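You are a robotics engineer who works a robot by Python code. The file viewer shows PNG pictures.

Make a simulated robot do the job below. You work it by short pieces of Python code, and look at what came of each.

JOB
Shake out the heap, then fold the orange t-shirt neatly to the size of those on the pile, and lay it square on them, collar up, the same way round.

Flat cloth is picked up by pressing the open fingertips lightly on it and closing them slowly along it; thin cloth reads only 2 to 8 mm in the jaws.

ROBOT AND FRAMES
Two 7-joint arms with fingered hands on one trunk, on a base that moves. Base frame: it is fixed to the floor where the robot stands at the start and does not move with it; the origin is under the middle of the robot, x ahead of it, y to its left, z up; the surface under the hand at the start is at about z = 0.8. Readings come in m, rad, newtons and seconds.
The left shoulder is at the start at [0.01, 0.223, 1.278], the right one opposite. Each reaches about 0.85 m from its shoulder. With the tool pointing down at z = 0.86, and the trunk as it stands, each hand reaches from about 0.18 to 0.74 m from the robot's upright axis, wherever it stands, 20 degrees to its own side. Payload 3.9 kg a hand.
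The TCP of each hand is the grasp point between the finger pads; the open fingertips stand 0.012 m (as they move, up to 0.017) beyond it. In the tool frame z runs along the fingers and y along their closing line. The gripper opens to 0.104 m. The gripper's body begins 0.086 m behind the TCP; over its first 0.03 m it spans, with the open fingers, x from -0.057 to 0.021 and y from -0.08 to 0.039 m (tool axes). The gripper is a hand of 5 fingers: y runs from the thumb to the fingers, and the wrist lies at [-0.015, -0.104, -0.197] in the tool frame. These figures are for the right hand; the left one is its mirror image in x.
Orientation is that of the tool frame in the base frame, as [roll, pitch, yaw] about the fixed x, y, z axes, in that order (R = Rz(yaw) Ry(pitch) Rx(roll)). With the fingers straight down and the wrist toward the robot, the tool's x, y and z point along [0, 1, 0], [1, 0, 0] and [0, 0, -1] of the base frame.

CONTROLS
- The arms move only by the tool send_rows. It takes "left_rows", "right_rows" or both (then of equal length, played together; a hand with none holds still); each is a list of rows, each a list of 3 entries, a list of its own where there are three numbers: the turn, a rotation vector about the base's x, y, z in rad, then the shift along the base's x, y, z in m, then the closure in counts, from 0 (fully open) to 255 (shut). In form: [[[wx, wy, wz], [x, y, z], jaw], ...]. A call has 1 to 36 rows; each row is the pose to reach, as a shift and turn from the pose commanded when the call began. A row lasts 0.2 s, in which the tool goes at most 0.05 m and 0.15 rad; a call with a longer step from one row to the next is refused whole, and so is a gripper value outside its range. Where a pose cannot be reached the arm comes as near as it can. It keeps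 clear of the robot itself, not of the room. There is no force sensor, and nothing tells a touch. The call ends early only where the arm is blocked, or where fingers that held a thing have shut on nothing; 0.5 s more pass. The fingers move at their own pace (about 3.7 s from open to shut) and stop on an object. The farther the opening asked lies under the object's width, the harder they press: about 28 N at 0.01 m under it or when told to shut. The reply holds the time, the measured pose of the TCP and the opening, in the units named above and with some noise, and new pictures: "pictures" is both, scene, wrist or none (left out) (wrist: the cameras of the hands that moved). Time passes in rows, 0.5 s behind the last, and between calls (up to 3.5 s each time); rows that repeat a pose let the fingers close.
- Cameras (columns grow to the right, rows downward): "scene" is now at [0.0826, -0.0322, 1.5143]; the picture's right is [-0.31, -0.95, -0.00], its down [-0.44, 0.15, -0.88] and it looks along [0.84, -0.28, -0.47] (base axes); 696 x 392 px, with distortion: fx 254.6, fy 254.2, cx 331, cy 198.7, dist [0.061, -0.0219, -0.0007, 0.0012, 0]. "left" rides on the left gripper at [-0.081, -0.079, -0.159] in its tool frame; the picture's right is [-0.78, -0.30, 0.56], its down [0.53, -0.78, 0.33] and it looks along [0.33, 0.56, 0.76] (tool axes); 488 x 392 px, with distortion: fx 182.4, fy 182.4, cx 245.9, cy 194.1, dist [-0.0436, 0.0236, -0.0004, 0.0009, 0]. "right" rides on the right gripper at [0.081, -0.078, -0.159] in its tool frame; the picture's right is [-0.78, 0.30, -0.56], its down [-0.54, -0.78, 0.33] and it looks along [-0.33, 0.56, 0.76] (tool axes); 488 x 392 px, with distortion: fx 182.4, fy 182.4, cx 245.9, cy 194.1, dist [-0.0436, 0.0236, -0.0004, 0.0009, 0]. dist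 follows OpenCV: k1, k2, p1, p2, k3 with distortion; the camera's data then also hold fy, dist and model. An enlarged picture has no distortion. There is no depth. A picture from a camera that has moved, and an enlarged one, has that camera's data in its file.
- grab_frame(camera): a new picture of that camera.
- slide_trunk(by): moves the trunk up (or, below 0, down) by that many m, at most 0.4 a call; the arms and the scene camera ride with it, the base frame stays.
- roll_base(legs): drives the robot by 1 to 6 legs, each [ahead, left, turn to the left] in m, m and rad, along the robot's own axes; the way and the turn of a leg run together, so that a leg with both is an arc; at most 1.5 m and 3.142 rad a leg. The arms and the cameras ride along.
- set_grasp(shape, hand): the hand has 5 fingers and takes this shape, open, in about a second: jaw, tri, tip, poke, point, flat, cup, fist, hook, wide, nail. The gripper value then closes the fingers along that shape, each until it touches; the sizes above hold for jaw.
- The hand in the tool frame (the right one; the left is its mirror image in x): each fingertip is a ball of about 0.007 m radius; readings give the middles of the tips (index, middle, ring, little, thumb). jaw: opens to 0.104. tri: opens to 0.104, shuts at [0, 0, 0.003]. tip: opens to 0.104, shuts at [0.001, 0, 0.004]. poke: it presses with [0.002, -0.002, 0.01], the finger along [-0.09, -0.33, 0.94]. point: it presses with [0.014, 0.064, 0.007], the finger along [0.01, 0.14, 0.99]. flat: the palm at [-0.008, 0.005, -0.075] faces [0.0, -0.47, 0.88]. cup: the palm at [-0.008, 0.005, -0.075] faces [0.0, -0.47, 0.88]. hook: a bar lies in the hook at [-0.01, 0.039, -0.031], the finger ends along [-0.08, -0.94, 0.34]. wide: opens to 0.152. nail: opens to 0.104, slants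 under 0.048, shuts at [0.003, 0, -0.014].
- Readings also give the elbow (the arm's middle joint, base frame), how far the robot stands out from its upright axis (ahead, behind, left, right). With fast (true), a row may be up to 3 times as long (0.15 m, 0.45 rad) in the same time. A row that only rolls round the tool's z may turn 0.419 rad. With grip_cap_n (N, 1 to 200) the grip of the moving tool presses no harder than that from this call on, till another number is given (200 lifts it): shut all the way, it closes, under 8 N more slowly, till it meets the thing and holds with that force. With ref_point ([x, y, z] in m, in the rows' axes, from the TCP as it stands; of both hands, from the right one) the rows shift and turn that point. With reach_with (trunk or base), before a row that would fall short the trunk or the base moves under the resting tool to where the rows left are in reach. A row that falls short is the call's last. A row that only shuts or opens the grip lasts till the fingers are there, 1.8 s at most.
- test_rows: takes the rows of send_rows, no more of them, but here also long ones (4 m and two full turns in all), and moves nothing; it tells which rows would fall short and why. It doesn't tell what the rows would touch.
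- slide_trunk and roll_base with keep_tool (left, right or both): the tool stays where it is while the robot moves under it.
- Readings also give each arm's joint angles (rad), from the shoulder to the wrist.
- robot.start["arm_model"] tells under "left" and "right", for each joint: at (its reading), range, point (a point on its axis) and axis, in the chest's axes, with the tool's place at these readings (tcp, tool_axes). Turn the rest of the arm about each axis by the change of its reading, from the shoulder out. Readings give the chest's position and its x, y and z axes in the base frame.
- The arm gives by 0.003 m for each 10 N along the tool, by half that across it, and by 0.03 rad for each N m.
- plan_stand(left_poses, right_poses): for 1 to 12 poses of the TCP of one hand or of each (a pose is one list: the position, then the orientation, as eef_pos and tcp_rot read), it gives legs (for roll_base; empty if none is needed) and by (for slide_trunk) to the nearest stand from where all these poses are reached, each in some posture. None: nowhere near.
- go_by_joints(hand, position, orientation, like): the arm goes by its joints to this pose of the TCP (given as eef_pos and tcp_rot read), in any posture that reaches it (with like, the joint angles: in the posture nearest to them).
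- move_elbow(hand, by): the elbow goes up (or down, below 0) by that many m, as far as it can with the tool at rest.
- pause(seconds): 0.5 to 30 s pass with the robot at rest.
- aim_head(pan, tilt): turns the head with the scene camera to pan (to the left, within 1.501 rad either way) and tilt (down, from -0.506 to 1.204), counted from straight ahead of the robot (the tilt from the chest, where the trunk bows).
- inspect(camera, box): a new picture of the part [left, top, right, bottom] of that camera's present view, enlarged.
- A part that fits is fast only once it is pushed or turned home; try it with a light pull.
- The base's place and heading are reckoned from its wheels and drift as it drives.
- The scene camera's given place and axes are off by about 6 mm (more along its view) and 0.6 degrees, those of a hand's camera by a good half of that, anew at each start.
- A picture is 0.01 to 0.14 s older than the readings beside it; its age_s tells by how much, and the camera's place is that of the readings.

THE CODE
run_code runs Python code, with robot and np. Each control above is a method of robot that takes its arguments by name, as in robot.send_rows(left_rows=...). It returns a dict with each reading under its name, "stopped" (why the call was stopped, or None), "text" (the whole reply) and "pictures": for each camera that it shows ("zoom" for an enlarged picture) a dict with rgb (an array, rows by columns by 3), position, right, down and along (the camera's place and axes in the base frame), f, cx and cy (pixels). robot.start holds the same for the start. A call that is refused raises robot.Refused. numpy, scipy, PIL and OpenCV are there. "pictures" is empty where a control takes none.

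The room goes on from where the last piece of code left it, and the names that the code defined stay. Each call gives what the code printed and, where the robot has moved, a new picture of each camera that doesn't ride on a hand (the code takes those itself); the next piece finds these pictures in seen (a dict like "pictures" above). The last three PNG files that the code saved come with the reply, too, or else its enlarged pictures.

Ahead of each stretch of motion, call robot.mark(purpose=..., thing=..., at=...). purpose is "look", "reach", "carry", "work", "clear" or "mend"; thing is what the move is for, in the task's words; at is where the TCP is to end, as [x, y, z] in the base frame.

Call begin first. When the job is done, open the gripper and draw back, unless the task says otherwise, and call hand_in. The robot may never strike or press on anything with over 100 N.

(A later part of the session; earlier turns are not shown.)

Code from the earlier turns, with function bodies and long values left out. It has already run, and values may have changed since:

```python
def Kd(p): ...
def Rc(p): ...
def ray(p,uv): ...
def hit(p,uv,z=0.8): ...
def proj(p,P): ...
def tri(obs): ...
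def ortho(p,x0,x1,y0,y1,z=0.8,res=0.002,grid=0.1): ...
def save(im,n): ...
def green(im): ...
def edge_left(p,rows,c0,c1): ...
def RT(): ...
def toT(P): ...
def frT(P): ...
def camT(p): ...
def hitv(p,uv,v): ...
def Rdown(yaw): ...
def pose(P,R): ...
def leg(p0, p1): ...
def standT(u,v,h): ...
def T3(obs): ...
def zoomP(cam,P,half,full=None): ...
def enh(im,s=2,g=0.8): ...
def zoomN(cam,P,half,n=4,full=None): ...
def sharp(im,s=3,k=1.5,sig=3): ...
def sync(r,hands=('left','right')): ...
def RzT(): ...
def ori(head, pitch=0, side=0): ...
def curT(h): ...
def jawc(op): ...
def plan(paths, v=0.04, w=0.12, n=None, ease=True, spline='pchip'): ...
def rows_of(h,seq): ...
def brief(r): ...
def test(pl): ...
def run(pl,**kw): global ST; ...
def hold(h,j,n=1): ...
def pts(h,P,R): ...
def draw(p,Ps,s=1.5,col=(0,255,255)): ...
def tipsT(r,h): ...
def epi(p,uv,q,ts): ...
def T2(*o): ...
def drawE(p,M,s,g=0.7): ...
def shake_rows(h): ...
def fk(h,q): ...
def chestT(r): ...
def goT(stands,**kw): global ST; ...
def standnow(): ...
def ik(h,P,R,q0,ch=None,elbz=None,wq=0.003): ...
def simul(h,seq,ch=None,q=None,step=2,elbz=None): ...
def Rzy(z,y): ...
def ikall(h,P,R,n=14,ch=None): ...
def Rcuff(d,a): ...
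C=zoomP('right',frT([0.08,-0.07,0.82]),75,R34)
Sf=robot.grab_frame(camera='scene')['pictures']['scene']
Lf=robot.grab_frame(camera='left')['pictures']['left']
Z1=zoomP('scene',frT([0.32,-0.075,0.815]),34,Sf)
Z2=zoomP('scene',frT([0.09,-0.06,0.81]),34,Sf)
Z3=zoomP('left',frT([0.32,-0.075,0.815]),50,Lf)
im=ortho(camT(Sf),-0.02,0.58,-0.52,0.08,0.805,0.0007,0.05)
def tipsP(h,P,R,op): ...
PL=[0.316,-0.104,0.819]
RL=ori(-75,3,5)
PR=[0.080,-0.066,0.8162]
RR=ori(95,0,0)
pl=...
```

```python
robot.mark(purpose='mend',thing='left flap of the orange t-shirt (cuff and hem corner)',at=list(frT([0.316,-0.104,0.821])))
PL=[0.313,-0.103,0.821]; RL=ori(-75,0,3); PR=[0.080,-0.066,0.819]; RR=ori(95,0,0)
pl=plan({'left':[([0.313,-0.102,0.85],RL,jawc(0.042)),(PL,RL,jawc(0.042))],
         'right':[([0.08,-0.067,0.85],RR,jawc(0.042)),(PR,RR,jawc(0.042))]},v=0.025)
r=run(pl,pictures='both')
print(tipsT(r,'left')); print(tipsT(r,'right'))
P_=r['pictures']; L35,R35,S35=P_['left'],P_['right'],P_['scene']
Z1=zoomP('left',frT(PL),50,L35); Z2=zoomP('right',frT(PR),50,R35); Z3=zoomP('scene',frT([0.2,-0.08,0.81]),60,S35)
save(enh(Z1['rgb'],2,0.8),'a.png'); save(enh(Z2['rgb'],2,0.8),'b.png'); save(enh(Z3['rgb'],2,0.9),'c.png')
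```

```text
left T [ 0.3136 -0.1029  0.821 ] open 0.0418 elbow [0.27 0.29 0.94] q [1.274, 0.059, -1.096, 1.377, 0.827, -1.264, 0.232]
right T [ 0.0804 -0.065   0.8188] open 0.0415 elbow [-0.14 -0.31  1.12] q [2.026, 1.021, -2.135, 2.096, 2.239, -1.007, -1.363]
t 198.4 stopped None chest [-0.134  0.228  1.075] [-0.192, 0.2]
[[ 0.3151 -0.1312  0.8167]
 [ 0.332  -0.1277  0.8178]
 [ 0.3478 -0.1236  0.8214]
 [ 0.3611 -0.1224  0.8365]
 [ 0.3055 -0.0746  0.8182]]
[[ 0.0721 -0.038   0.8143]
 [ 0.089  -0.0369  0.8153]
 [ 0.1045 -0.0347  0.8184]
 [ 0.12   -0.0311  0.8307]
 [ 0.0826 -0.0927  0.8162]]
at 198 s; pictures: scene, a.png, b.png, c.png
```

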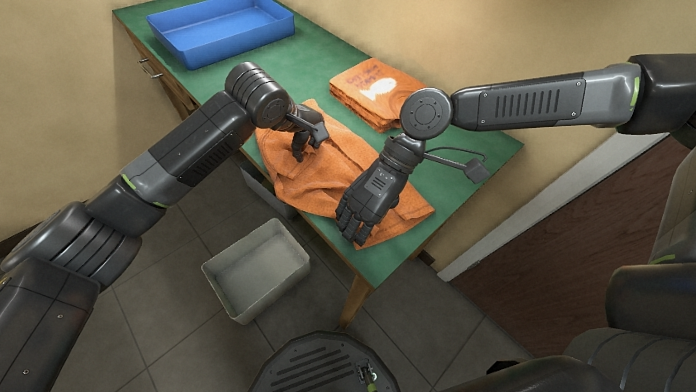

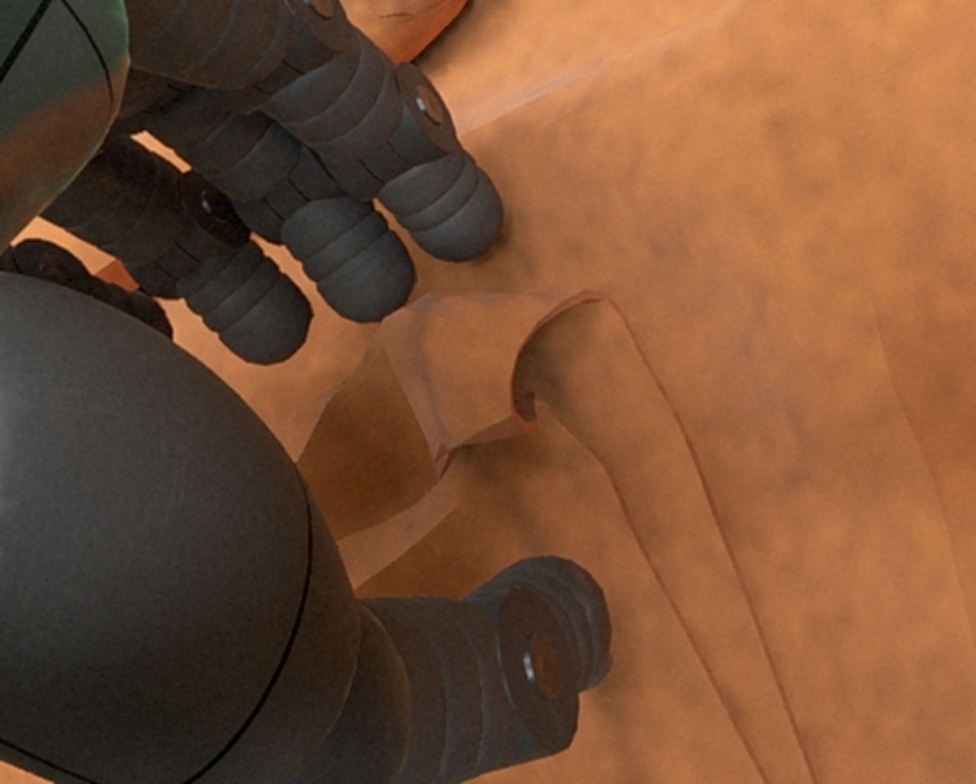

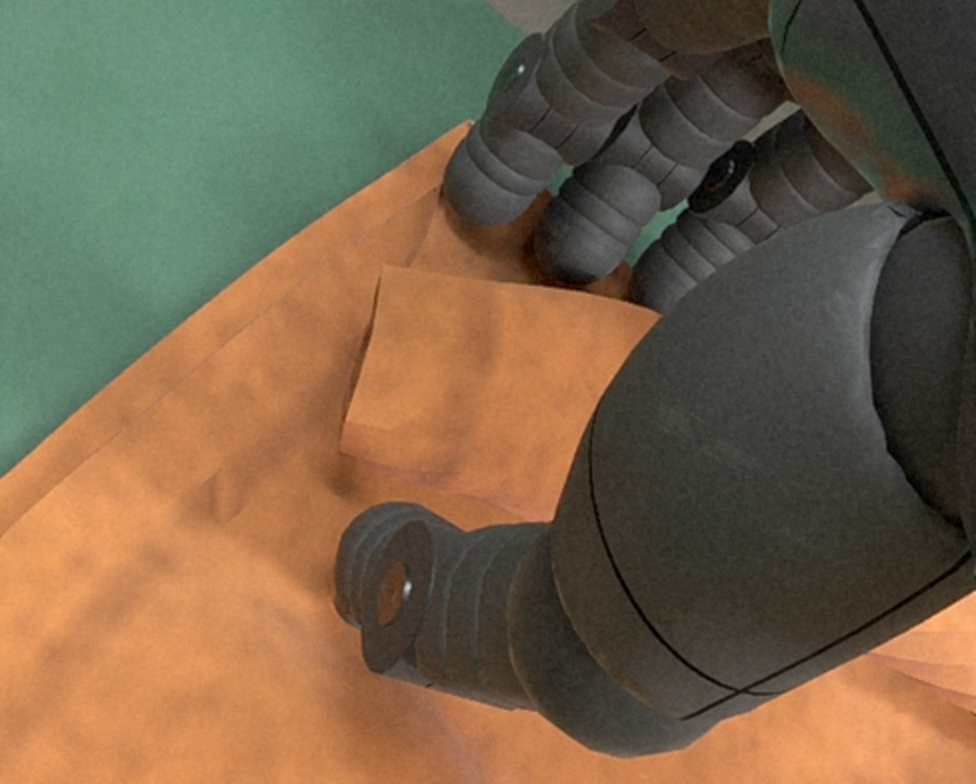

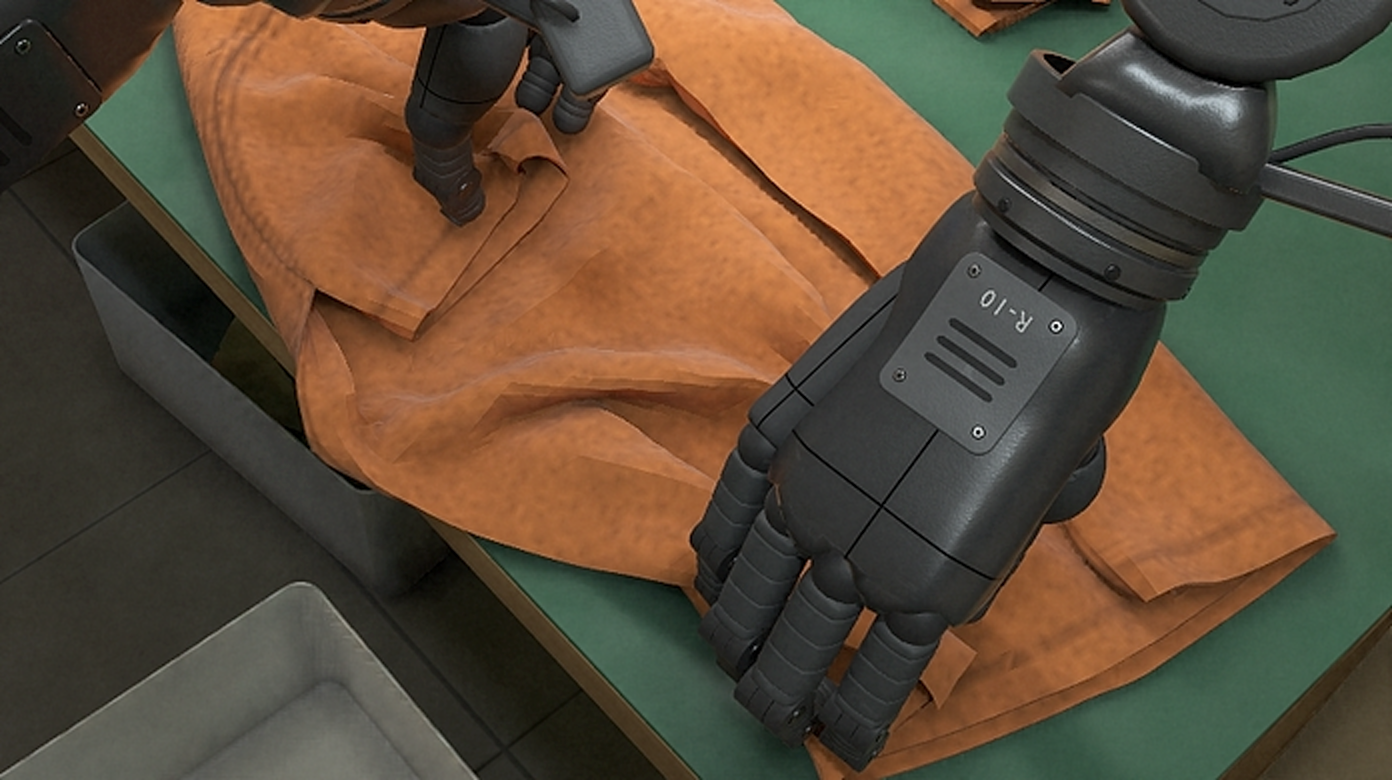

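```python
robot.mark(purpose='mend',thing='left flap of the orange t-shirt',at=list(frT([0.33,-0.09,0.86])))
PL=[0.316,-0.103,0.8188]; PR=[0.081,-0.065,0.8165]
r=run({'left':[(PL,RL,jawc(0.036)),(PL,RL,255),(PL,RL,255)],'right':[(PR,RR,jawc(0.036)),(PR,RR,255),(PR,RR,255)]})
pl=plan({'left':[([0.335,-0.085,0.865],ori(-77,0,6),255)],'right':[([0.072,-0.052,0.846],RR,255)]},v=0.02)
r=run(pl,pictures='both')
P_=r['pictures']; L36,R36,S36=P_['left'],P_['right'],P_['scene']
Z1=zoomP('left',frT([0.335,-0.085,0.85]),70,L36); Z2=zoomP('right',frT([0.072,-0.052,0.835]),60,R36); Z3=zoomP('scene',frT([0.2,-0.08,0.81]),70,S36)
save(enh(Z1['rgb'],2,0.8),'a.png'); save(enh(Z2['rgb'],2,0.8),'b.png'); save(enh(Z3['rgb'],2,0.9),'c.png')
```

```text
left T [ 0.316  -0.1033  0.8189] open 0.0 elbow [0.27 0.29 0.94] q [1.274, 0.059, -1.096, 1.367, 0.827, -1.255, 0.223]
right T [ 0.0814 -0.0645  0.8169] open 0.0 elbow [-0.14 -0.31  1.12] q [2.019, 1.018, -2.133, 2.093, 2.236, -1.002, -1.365]
t 201.2 stopped None chest [-0.134  0.228  1.075] [-0.192, 0.2]
left T [ 0.3354 -0.0848  0.865 ] open 0.0 elbow [0.29 0.3  0.96] q [1.363, 0.112, -1.072, 1.415, 0.904, -1.319, 0.168]
right T [ 0.0729 -0.0515  0.8457] open 0.0 elbow [-0.15 -0.31  1.12] q [2.082, 1.037, -2.094, 2.161, 2.255, -1.033, -1.283]
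t 202.7 stopped None chest [-0.133  0.228  1.074] [-0.192, 0.2]
at 203 s; pictures: scene, a.png, b.png, c.png
```

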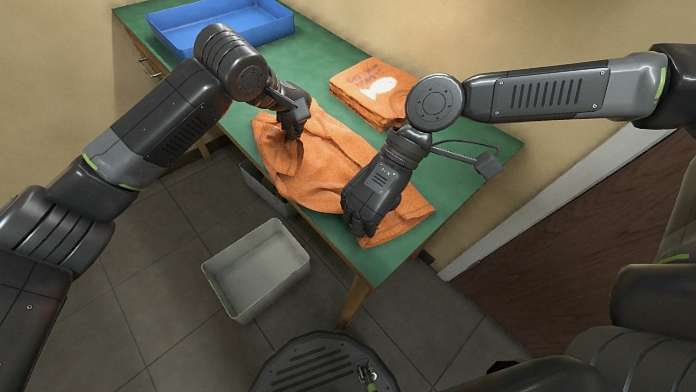

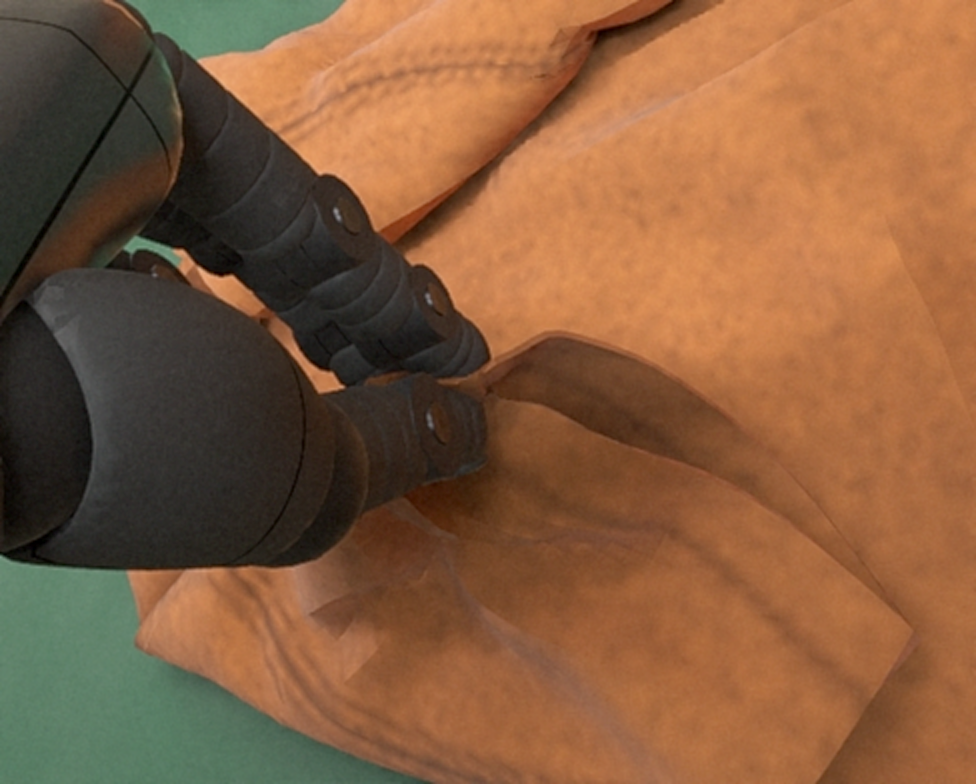

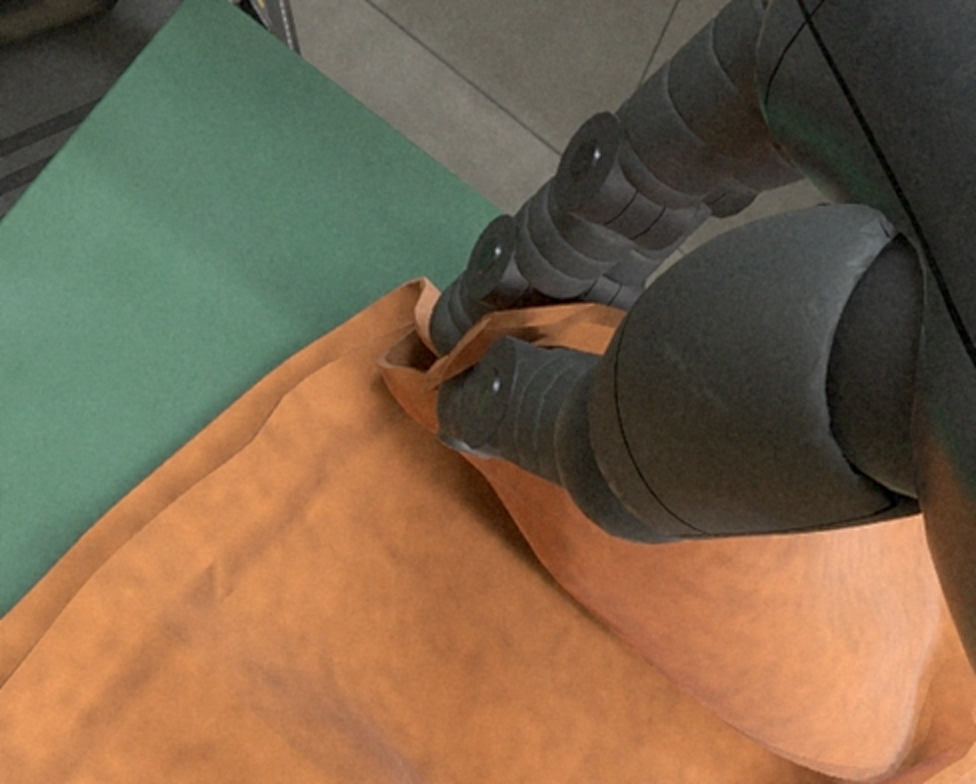

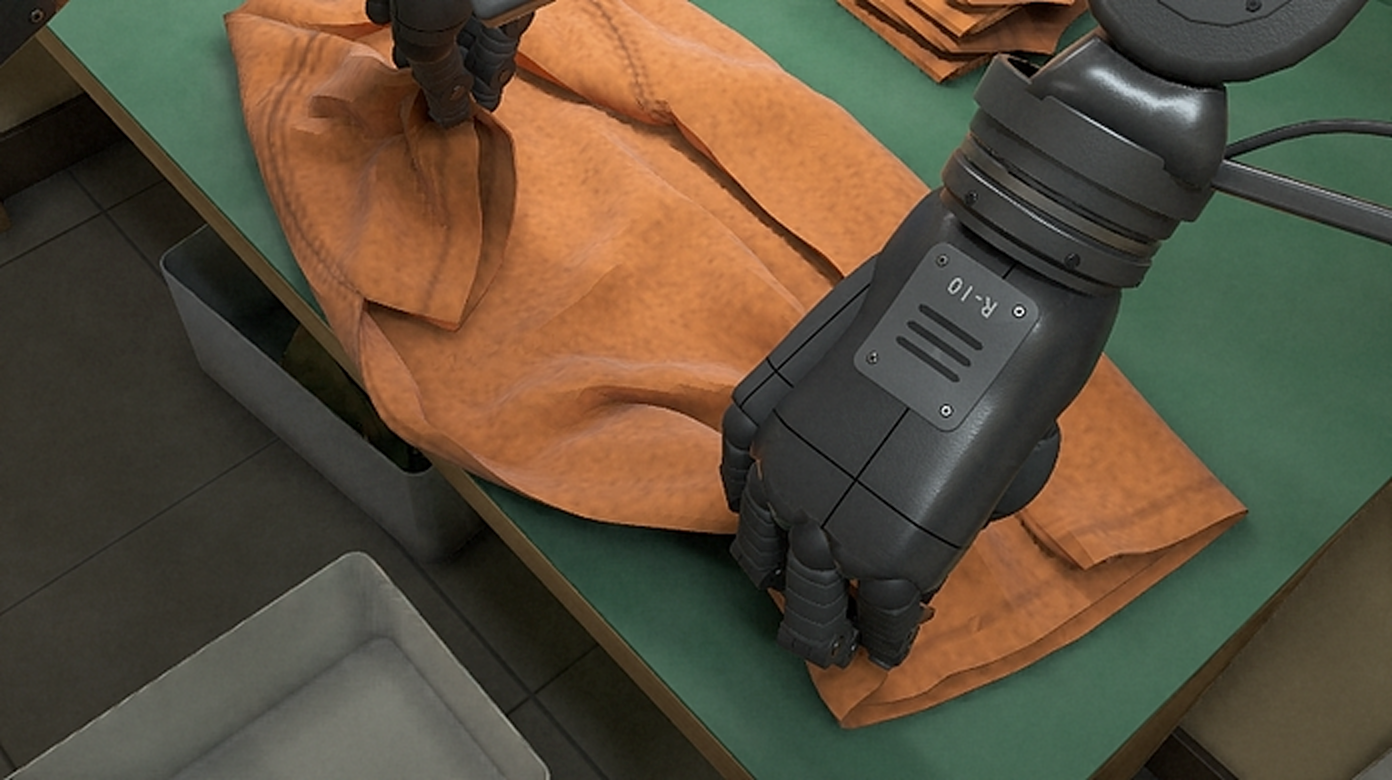

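```python
robot.mark(purpose='work',thing='left flap of the orange t-shirt',at=list(frT([0.405,0.035,0.92])))
pl=plan({'left':[([0.375,-0.035,0.908],ori(-80,-3,12),255),([0.405,0.035,0.92],ori(-82,-10,15),255)],'right':[([0.055,-0.015,0.86],ori(93,0,0),255),([0.042,0.02,0.855],ori(92,0,0),255)]},v=0.025)
r=run(pl,pictures='both')
P_=r['pictures']; L37,R37,S37=P_['left'],P_['right'],P_['scene']
Z3=zoomP('scene',frT([0.25,-0.08,0.81]),80,S37)
save(enh(L37['rgb'],2,0.8),'a.png'); save(enh(R37['rgb'],2,0.8),'b.png'); save(enh(Z3['rgb'],2,0.9),'c.png')
```

```text
left T [0.4053 0.035  0.9201] open 0.0 elbow [0.31 0.37 1.01] q [1.478, 0.342, -1.018, 1.513, 1.066, -1.538, -0.108]
right T [0.0422 0.0208 0.8554] open 0.0 elbow [-0.13 -0.3   1.14] q [2.136, 0.951, -2.11, 2.388, 2.149, -0.819, -0.963]
t 205.0 stopped None chest [-0.133  0.229  1.074] [-0.192, 0.2]
at 205 s; pictures: scene, a.png, b.png, c.png
```

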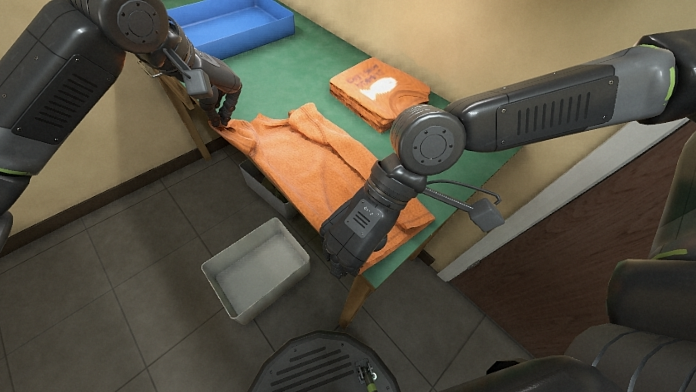

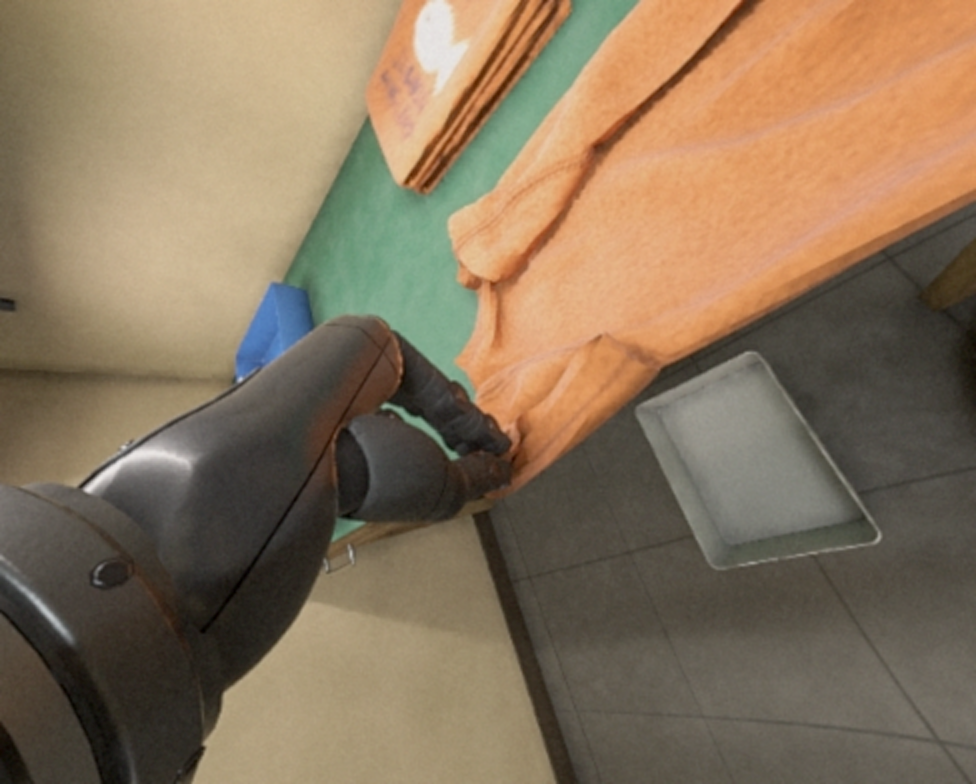

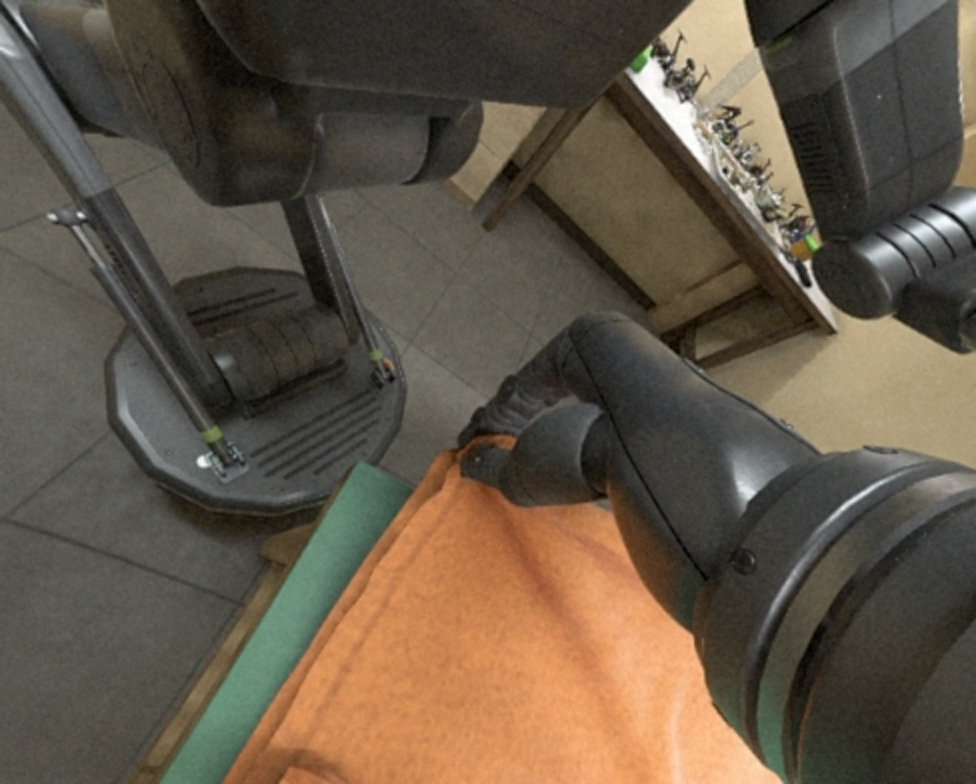

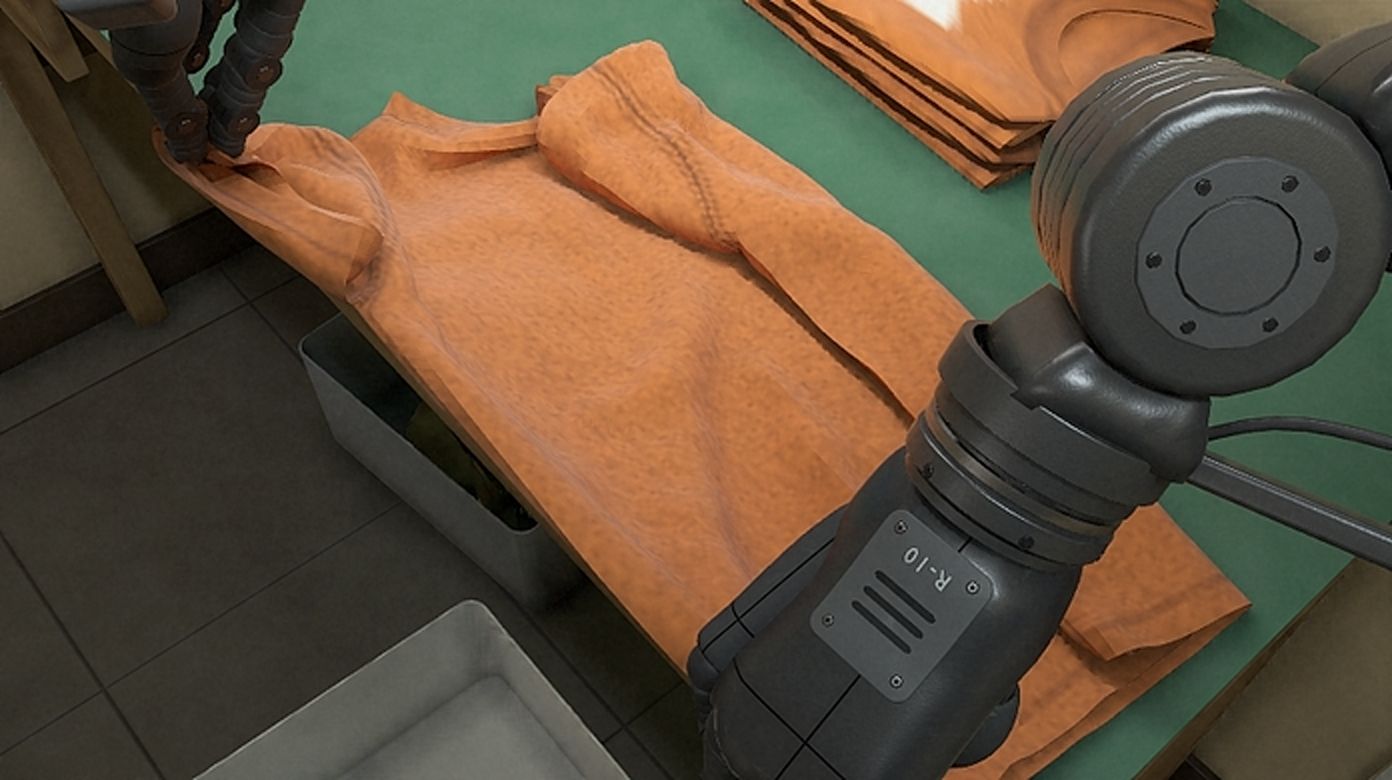

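```python
im=ortho(camT(Z3),-0.02,0.58,-0.36,0.12,0.803,0.0007,0.05)
im2=ortho(camT(S37),-0.02,0.58,-0.36,0.12,0.803,0.0007,0.05)
save(np.hstack([im,im2]),'a.png')
for nm,uv in [('HPS L',(398,93)),('HPS R',(545,85)),('sh R',(655,43)),('hem R',(1250,605)),('edge R',(835,200)),('edge R2',(965,315)),('armpit R',(740,250)),('hem flap R',(1110,658))]:
    print(nm,toT(hit(Z3,np.array(uv)/2,0.805))[0].round(3))
im3=ortho(camT(L37),-0.02,0.58,-0.52,0.12,0.803,0.0007,0.05); im4=ortho(camT(R37),-0.02,0.58,-0.36,0.12,0.803,0.0007,0.05)
save(np.hstack([im3,im4]),'b.png')
```

```text
HPS L [ 0.519 -0.086  0.805]
HPS R [ 0.475 -0.154  0.805]
sh R [ 0.466 -0.226  0.805]
hem R [ 0.015 -0.19   0.805]
edge R [ 0.306 -0.219  0.805]
edge R2 [ 0.206 -0.214  0.805]
armpit R [ 0.309 -0.156  0.805]
hem flap R [ 0.037 -0.124  0.805]
at 205 s; pictures: a.png, b.png
```

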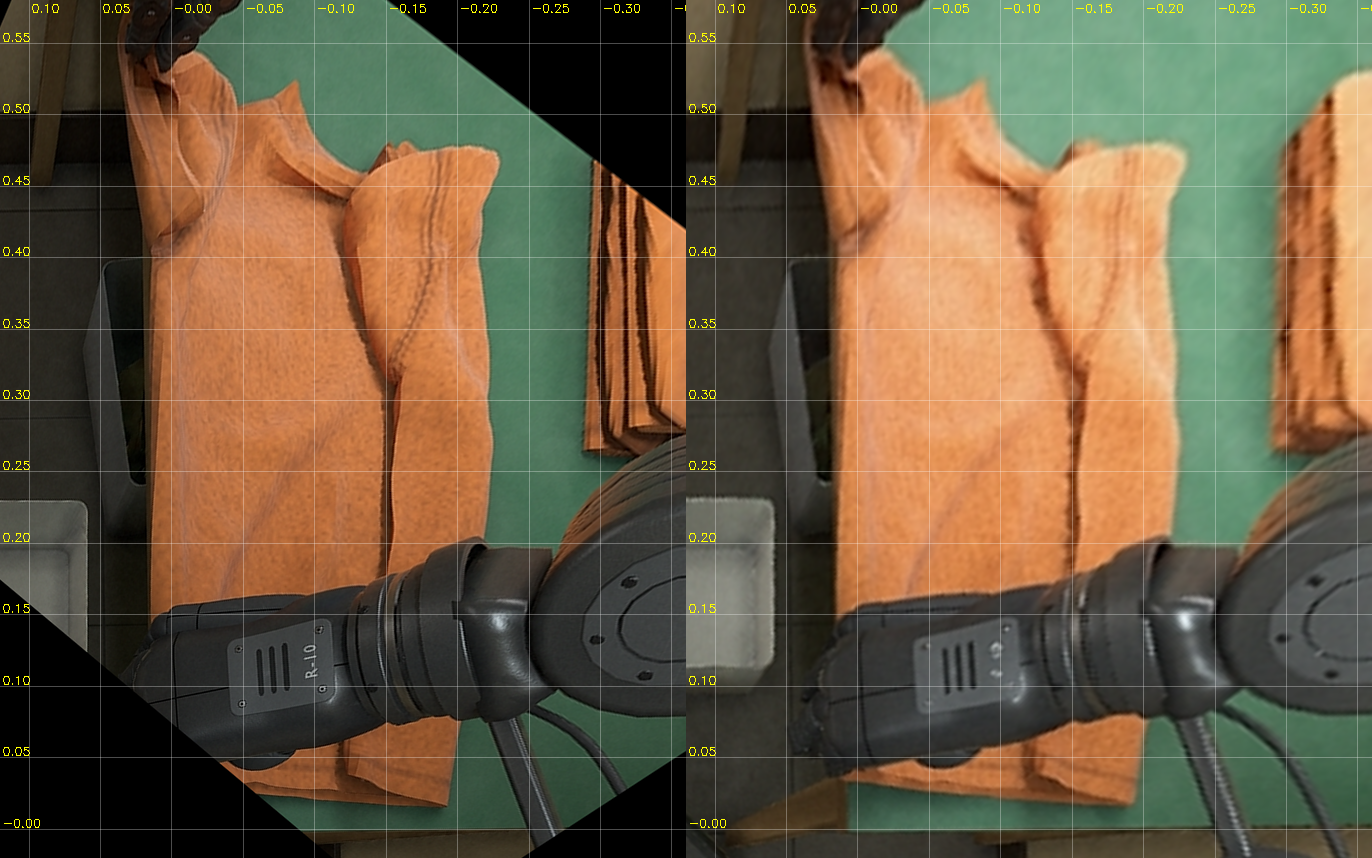

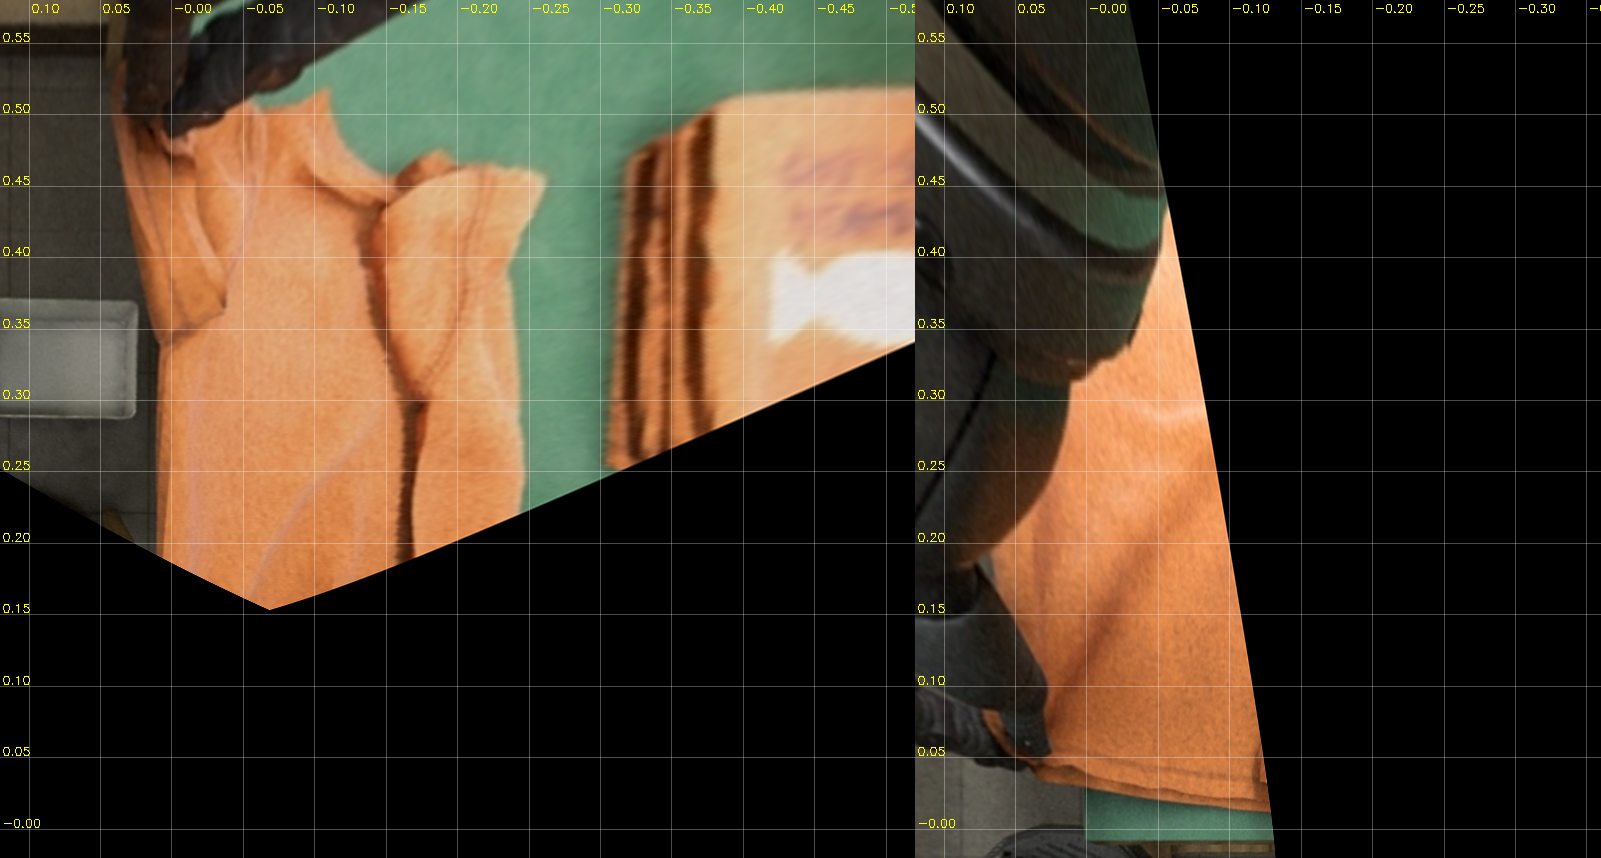

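```python
robot.mark(purpose='work',thing='left flap of the orange t-shirt',at=list(frT([0.406,-0.135,0.865])))
pl=plan({'left':[([0.406,-0.035,0.922],ori(-82,-3,18),255),([0.406,-0.095,0.905],ori(-82,3,22),255),([0.406,-0.135,0.865],ori(-82,6,26),255)],
         'right':[([0.043,-0.008,0.863],ori(91,0,0),255),([0.043,-0.04,0.853],ori(90,0,0),255),([0.043,-0.057,0.836],ori(90,0,0),255)]},v=0.025)
r=run(pl,pictures='both')
P_=r['pictures']; L38,R38,S38=P_['left'],P_['right'],P_['scene']
Z3=zoomP('scene',frT([0.25,-0.08,0.81]),80,S38)
save(enh(L38['rgb'],2,0.8),'a.png'); save(enh(Z3['rgb'],2,0.9),'b.png')
save(np.hstack([ortho(camT(p),-0.02,0.58,-0.30,0.08,0.805,0.0008,0.05) for p in (S38,L38,R38)]),'c.png')
```

```text
left T [ 0.4059 -0.1352  0.865 ] open 0.0 elbow [0.27 0.27 0.97] q [1.395, 0.016, -1.159, 1.197, 0.651, -1.068, -0.007]
right T [ 0.0428 -0.0561  0.8355] open 0.0 elbow [-0.19 -0.31  1.11] q [2.101, 1.159, -2.154, 2.262, 2.169, -0.99, -1.21]
t 207.7 stopped None chest [-0.134  0.228  1.075] [-0.192, 0.2]
at 208 s; pictures: scene, a.png, b.png, c.png
```

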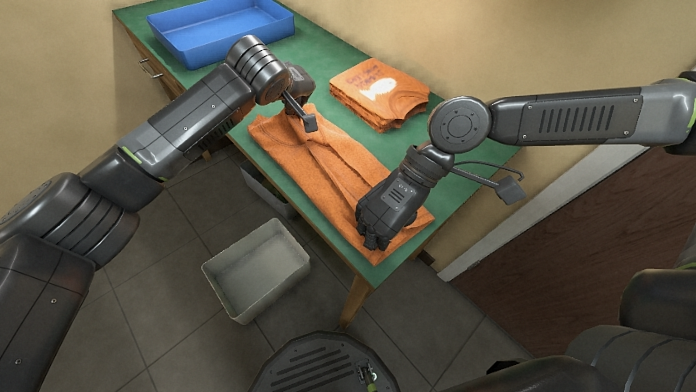

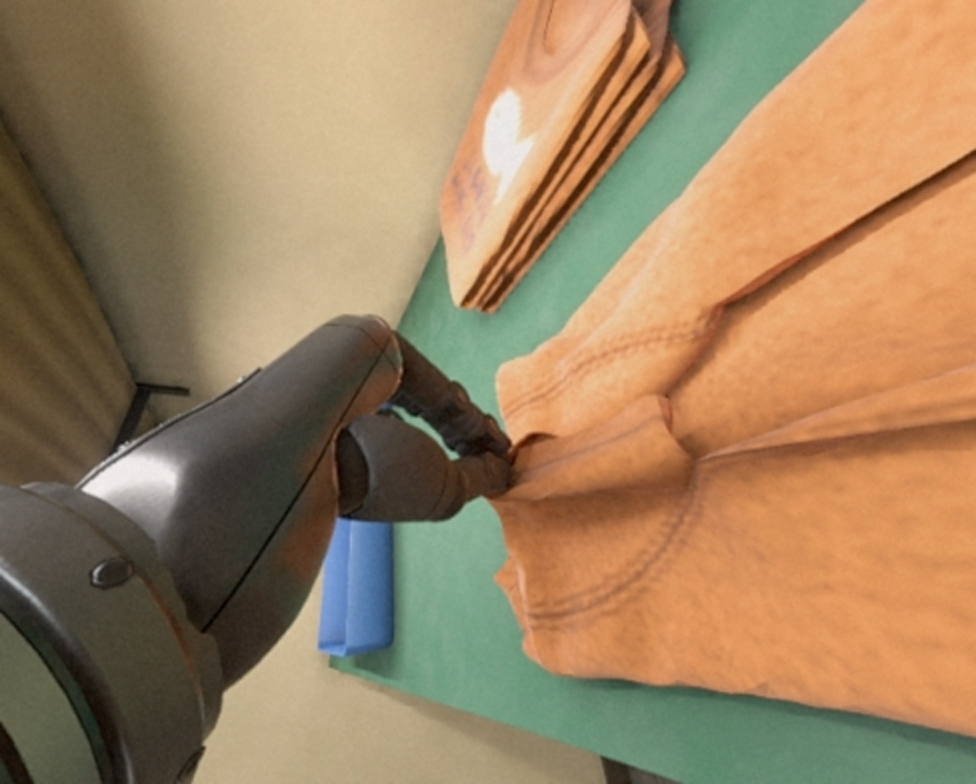

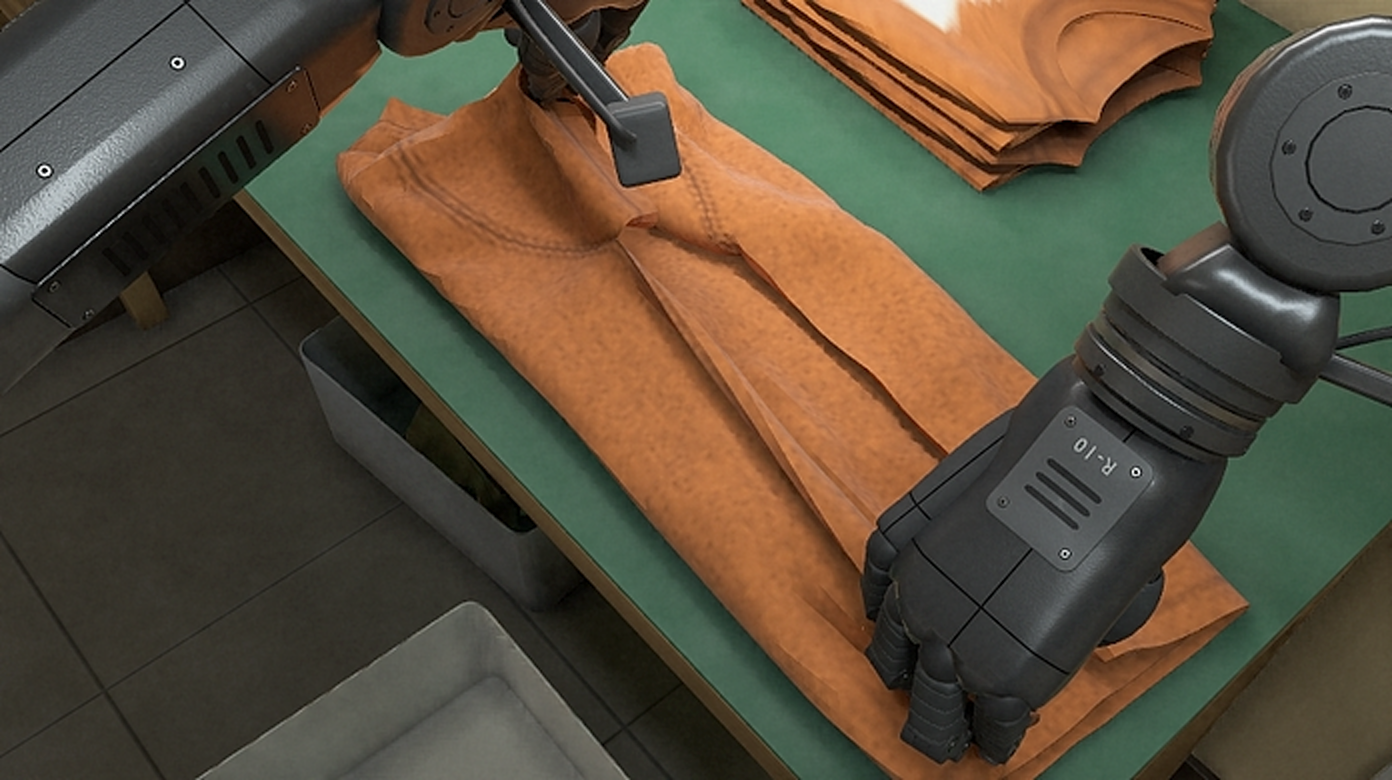

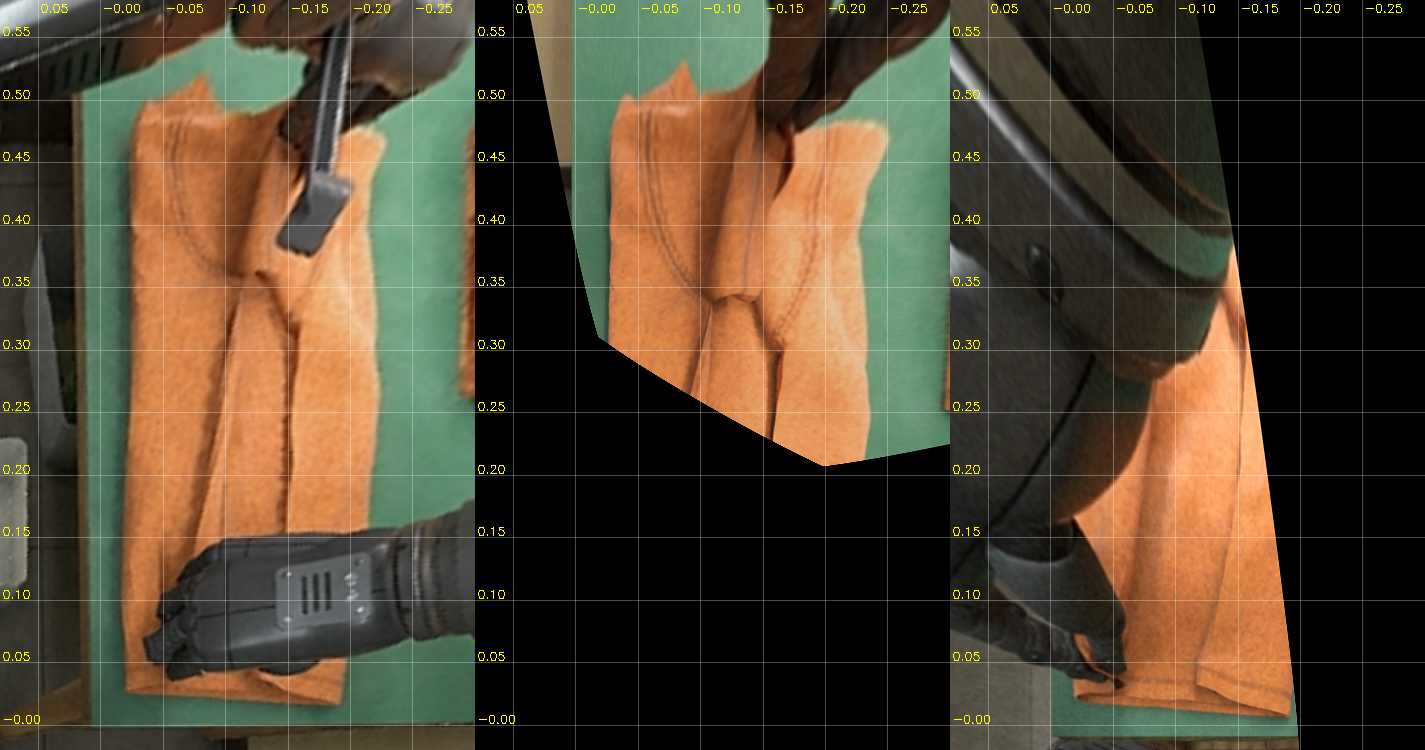

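```python
robot.mark(purpose='work',thing='left flap of the orange t-shirt',at=list(frT([0.397,-0.175,0.836])))
pl=plan({'left':[([0.402,-0.16,0.85],ori(-82,8,27),255),([0.397,-0.176,0.836],ori(-82,10,28),255)],
         'right':[([0.043,-0.056,0.829],ori(90,0,0),255),([0.043,-0.054,0.822],ori(90,0,0),255)]},v=0.02)
r=run(pl,pictures='both')
P_=r['pictures']; L39,R39,S39=P_['left'],P_['right'],P_['scene']
Z3=zoomP('scene',frT([0.25,-0.08,0.81]),80,S39)
save(enh(L39['rgb'],2,0.8),'a.png'); save(enh(Z3['rgb'],2,0.9),'b.png')
save(np.hstack([ortho(camT(p),-0.02,0.58,-0.30,0.08,0.805,0.0008,0.05) for p in (S39,L39,R39)]),'c.png')
```

```text
left T [ 0.3975 -0.1763  0.8363] open 0.0 elbow [0.27 0.25 0.99] q [1.452, -0.058, -1.372, 1.066, 0.627, -0.867, 0.173]
right T [ 0.0434 -0.0533  0.8223] open 0.0 elbow [-0.18 -0.31  1.11] q [2.072, 1.143, -2.166, 2.262, 2.142, -0.955, -1.211]
t 209.4 stopped None chest [-0.134  0.228  1.074] [-0.192, 0.2]
at 210 s; pictures: scene, a.png, b.png, c.png
```

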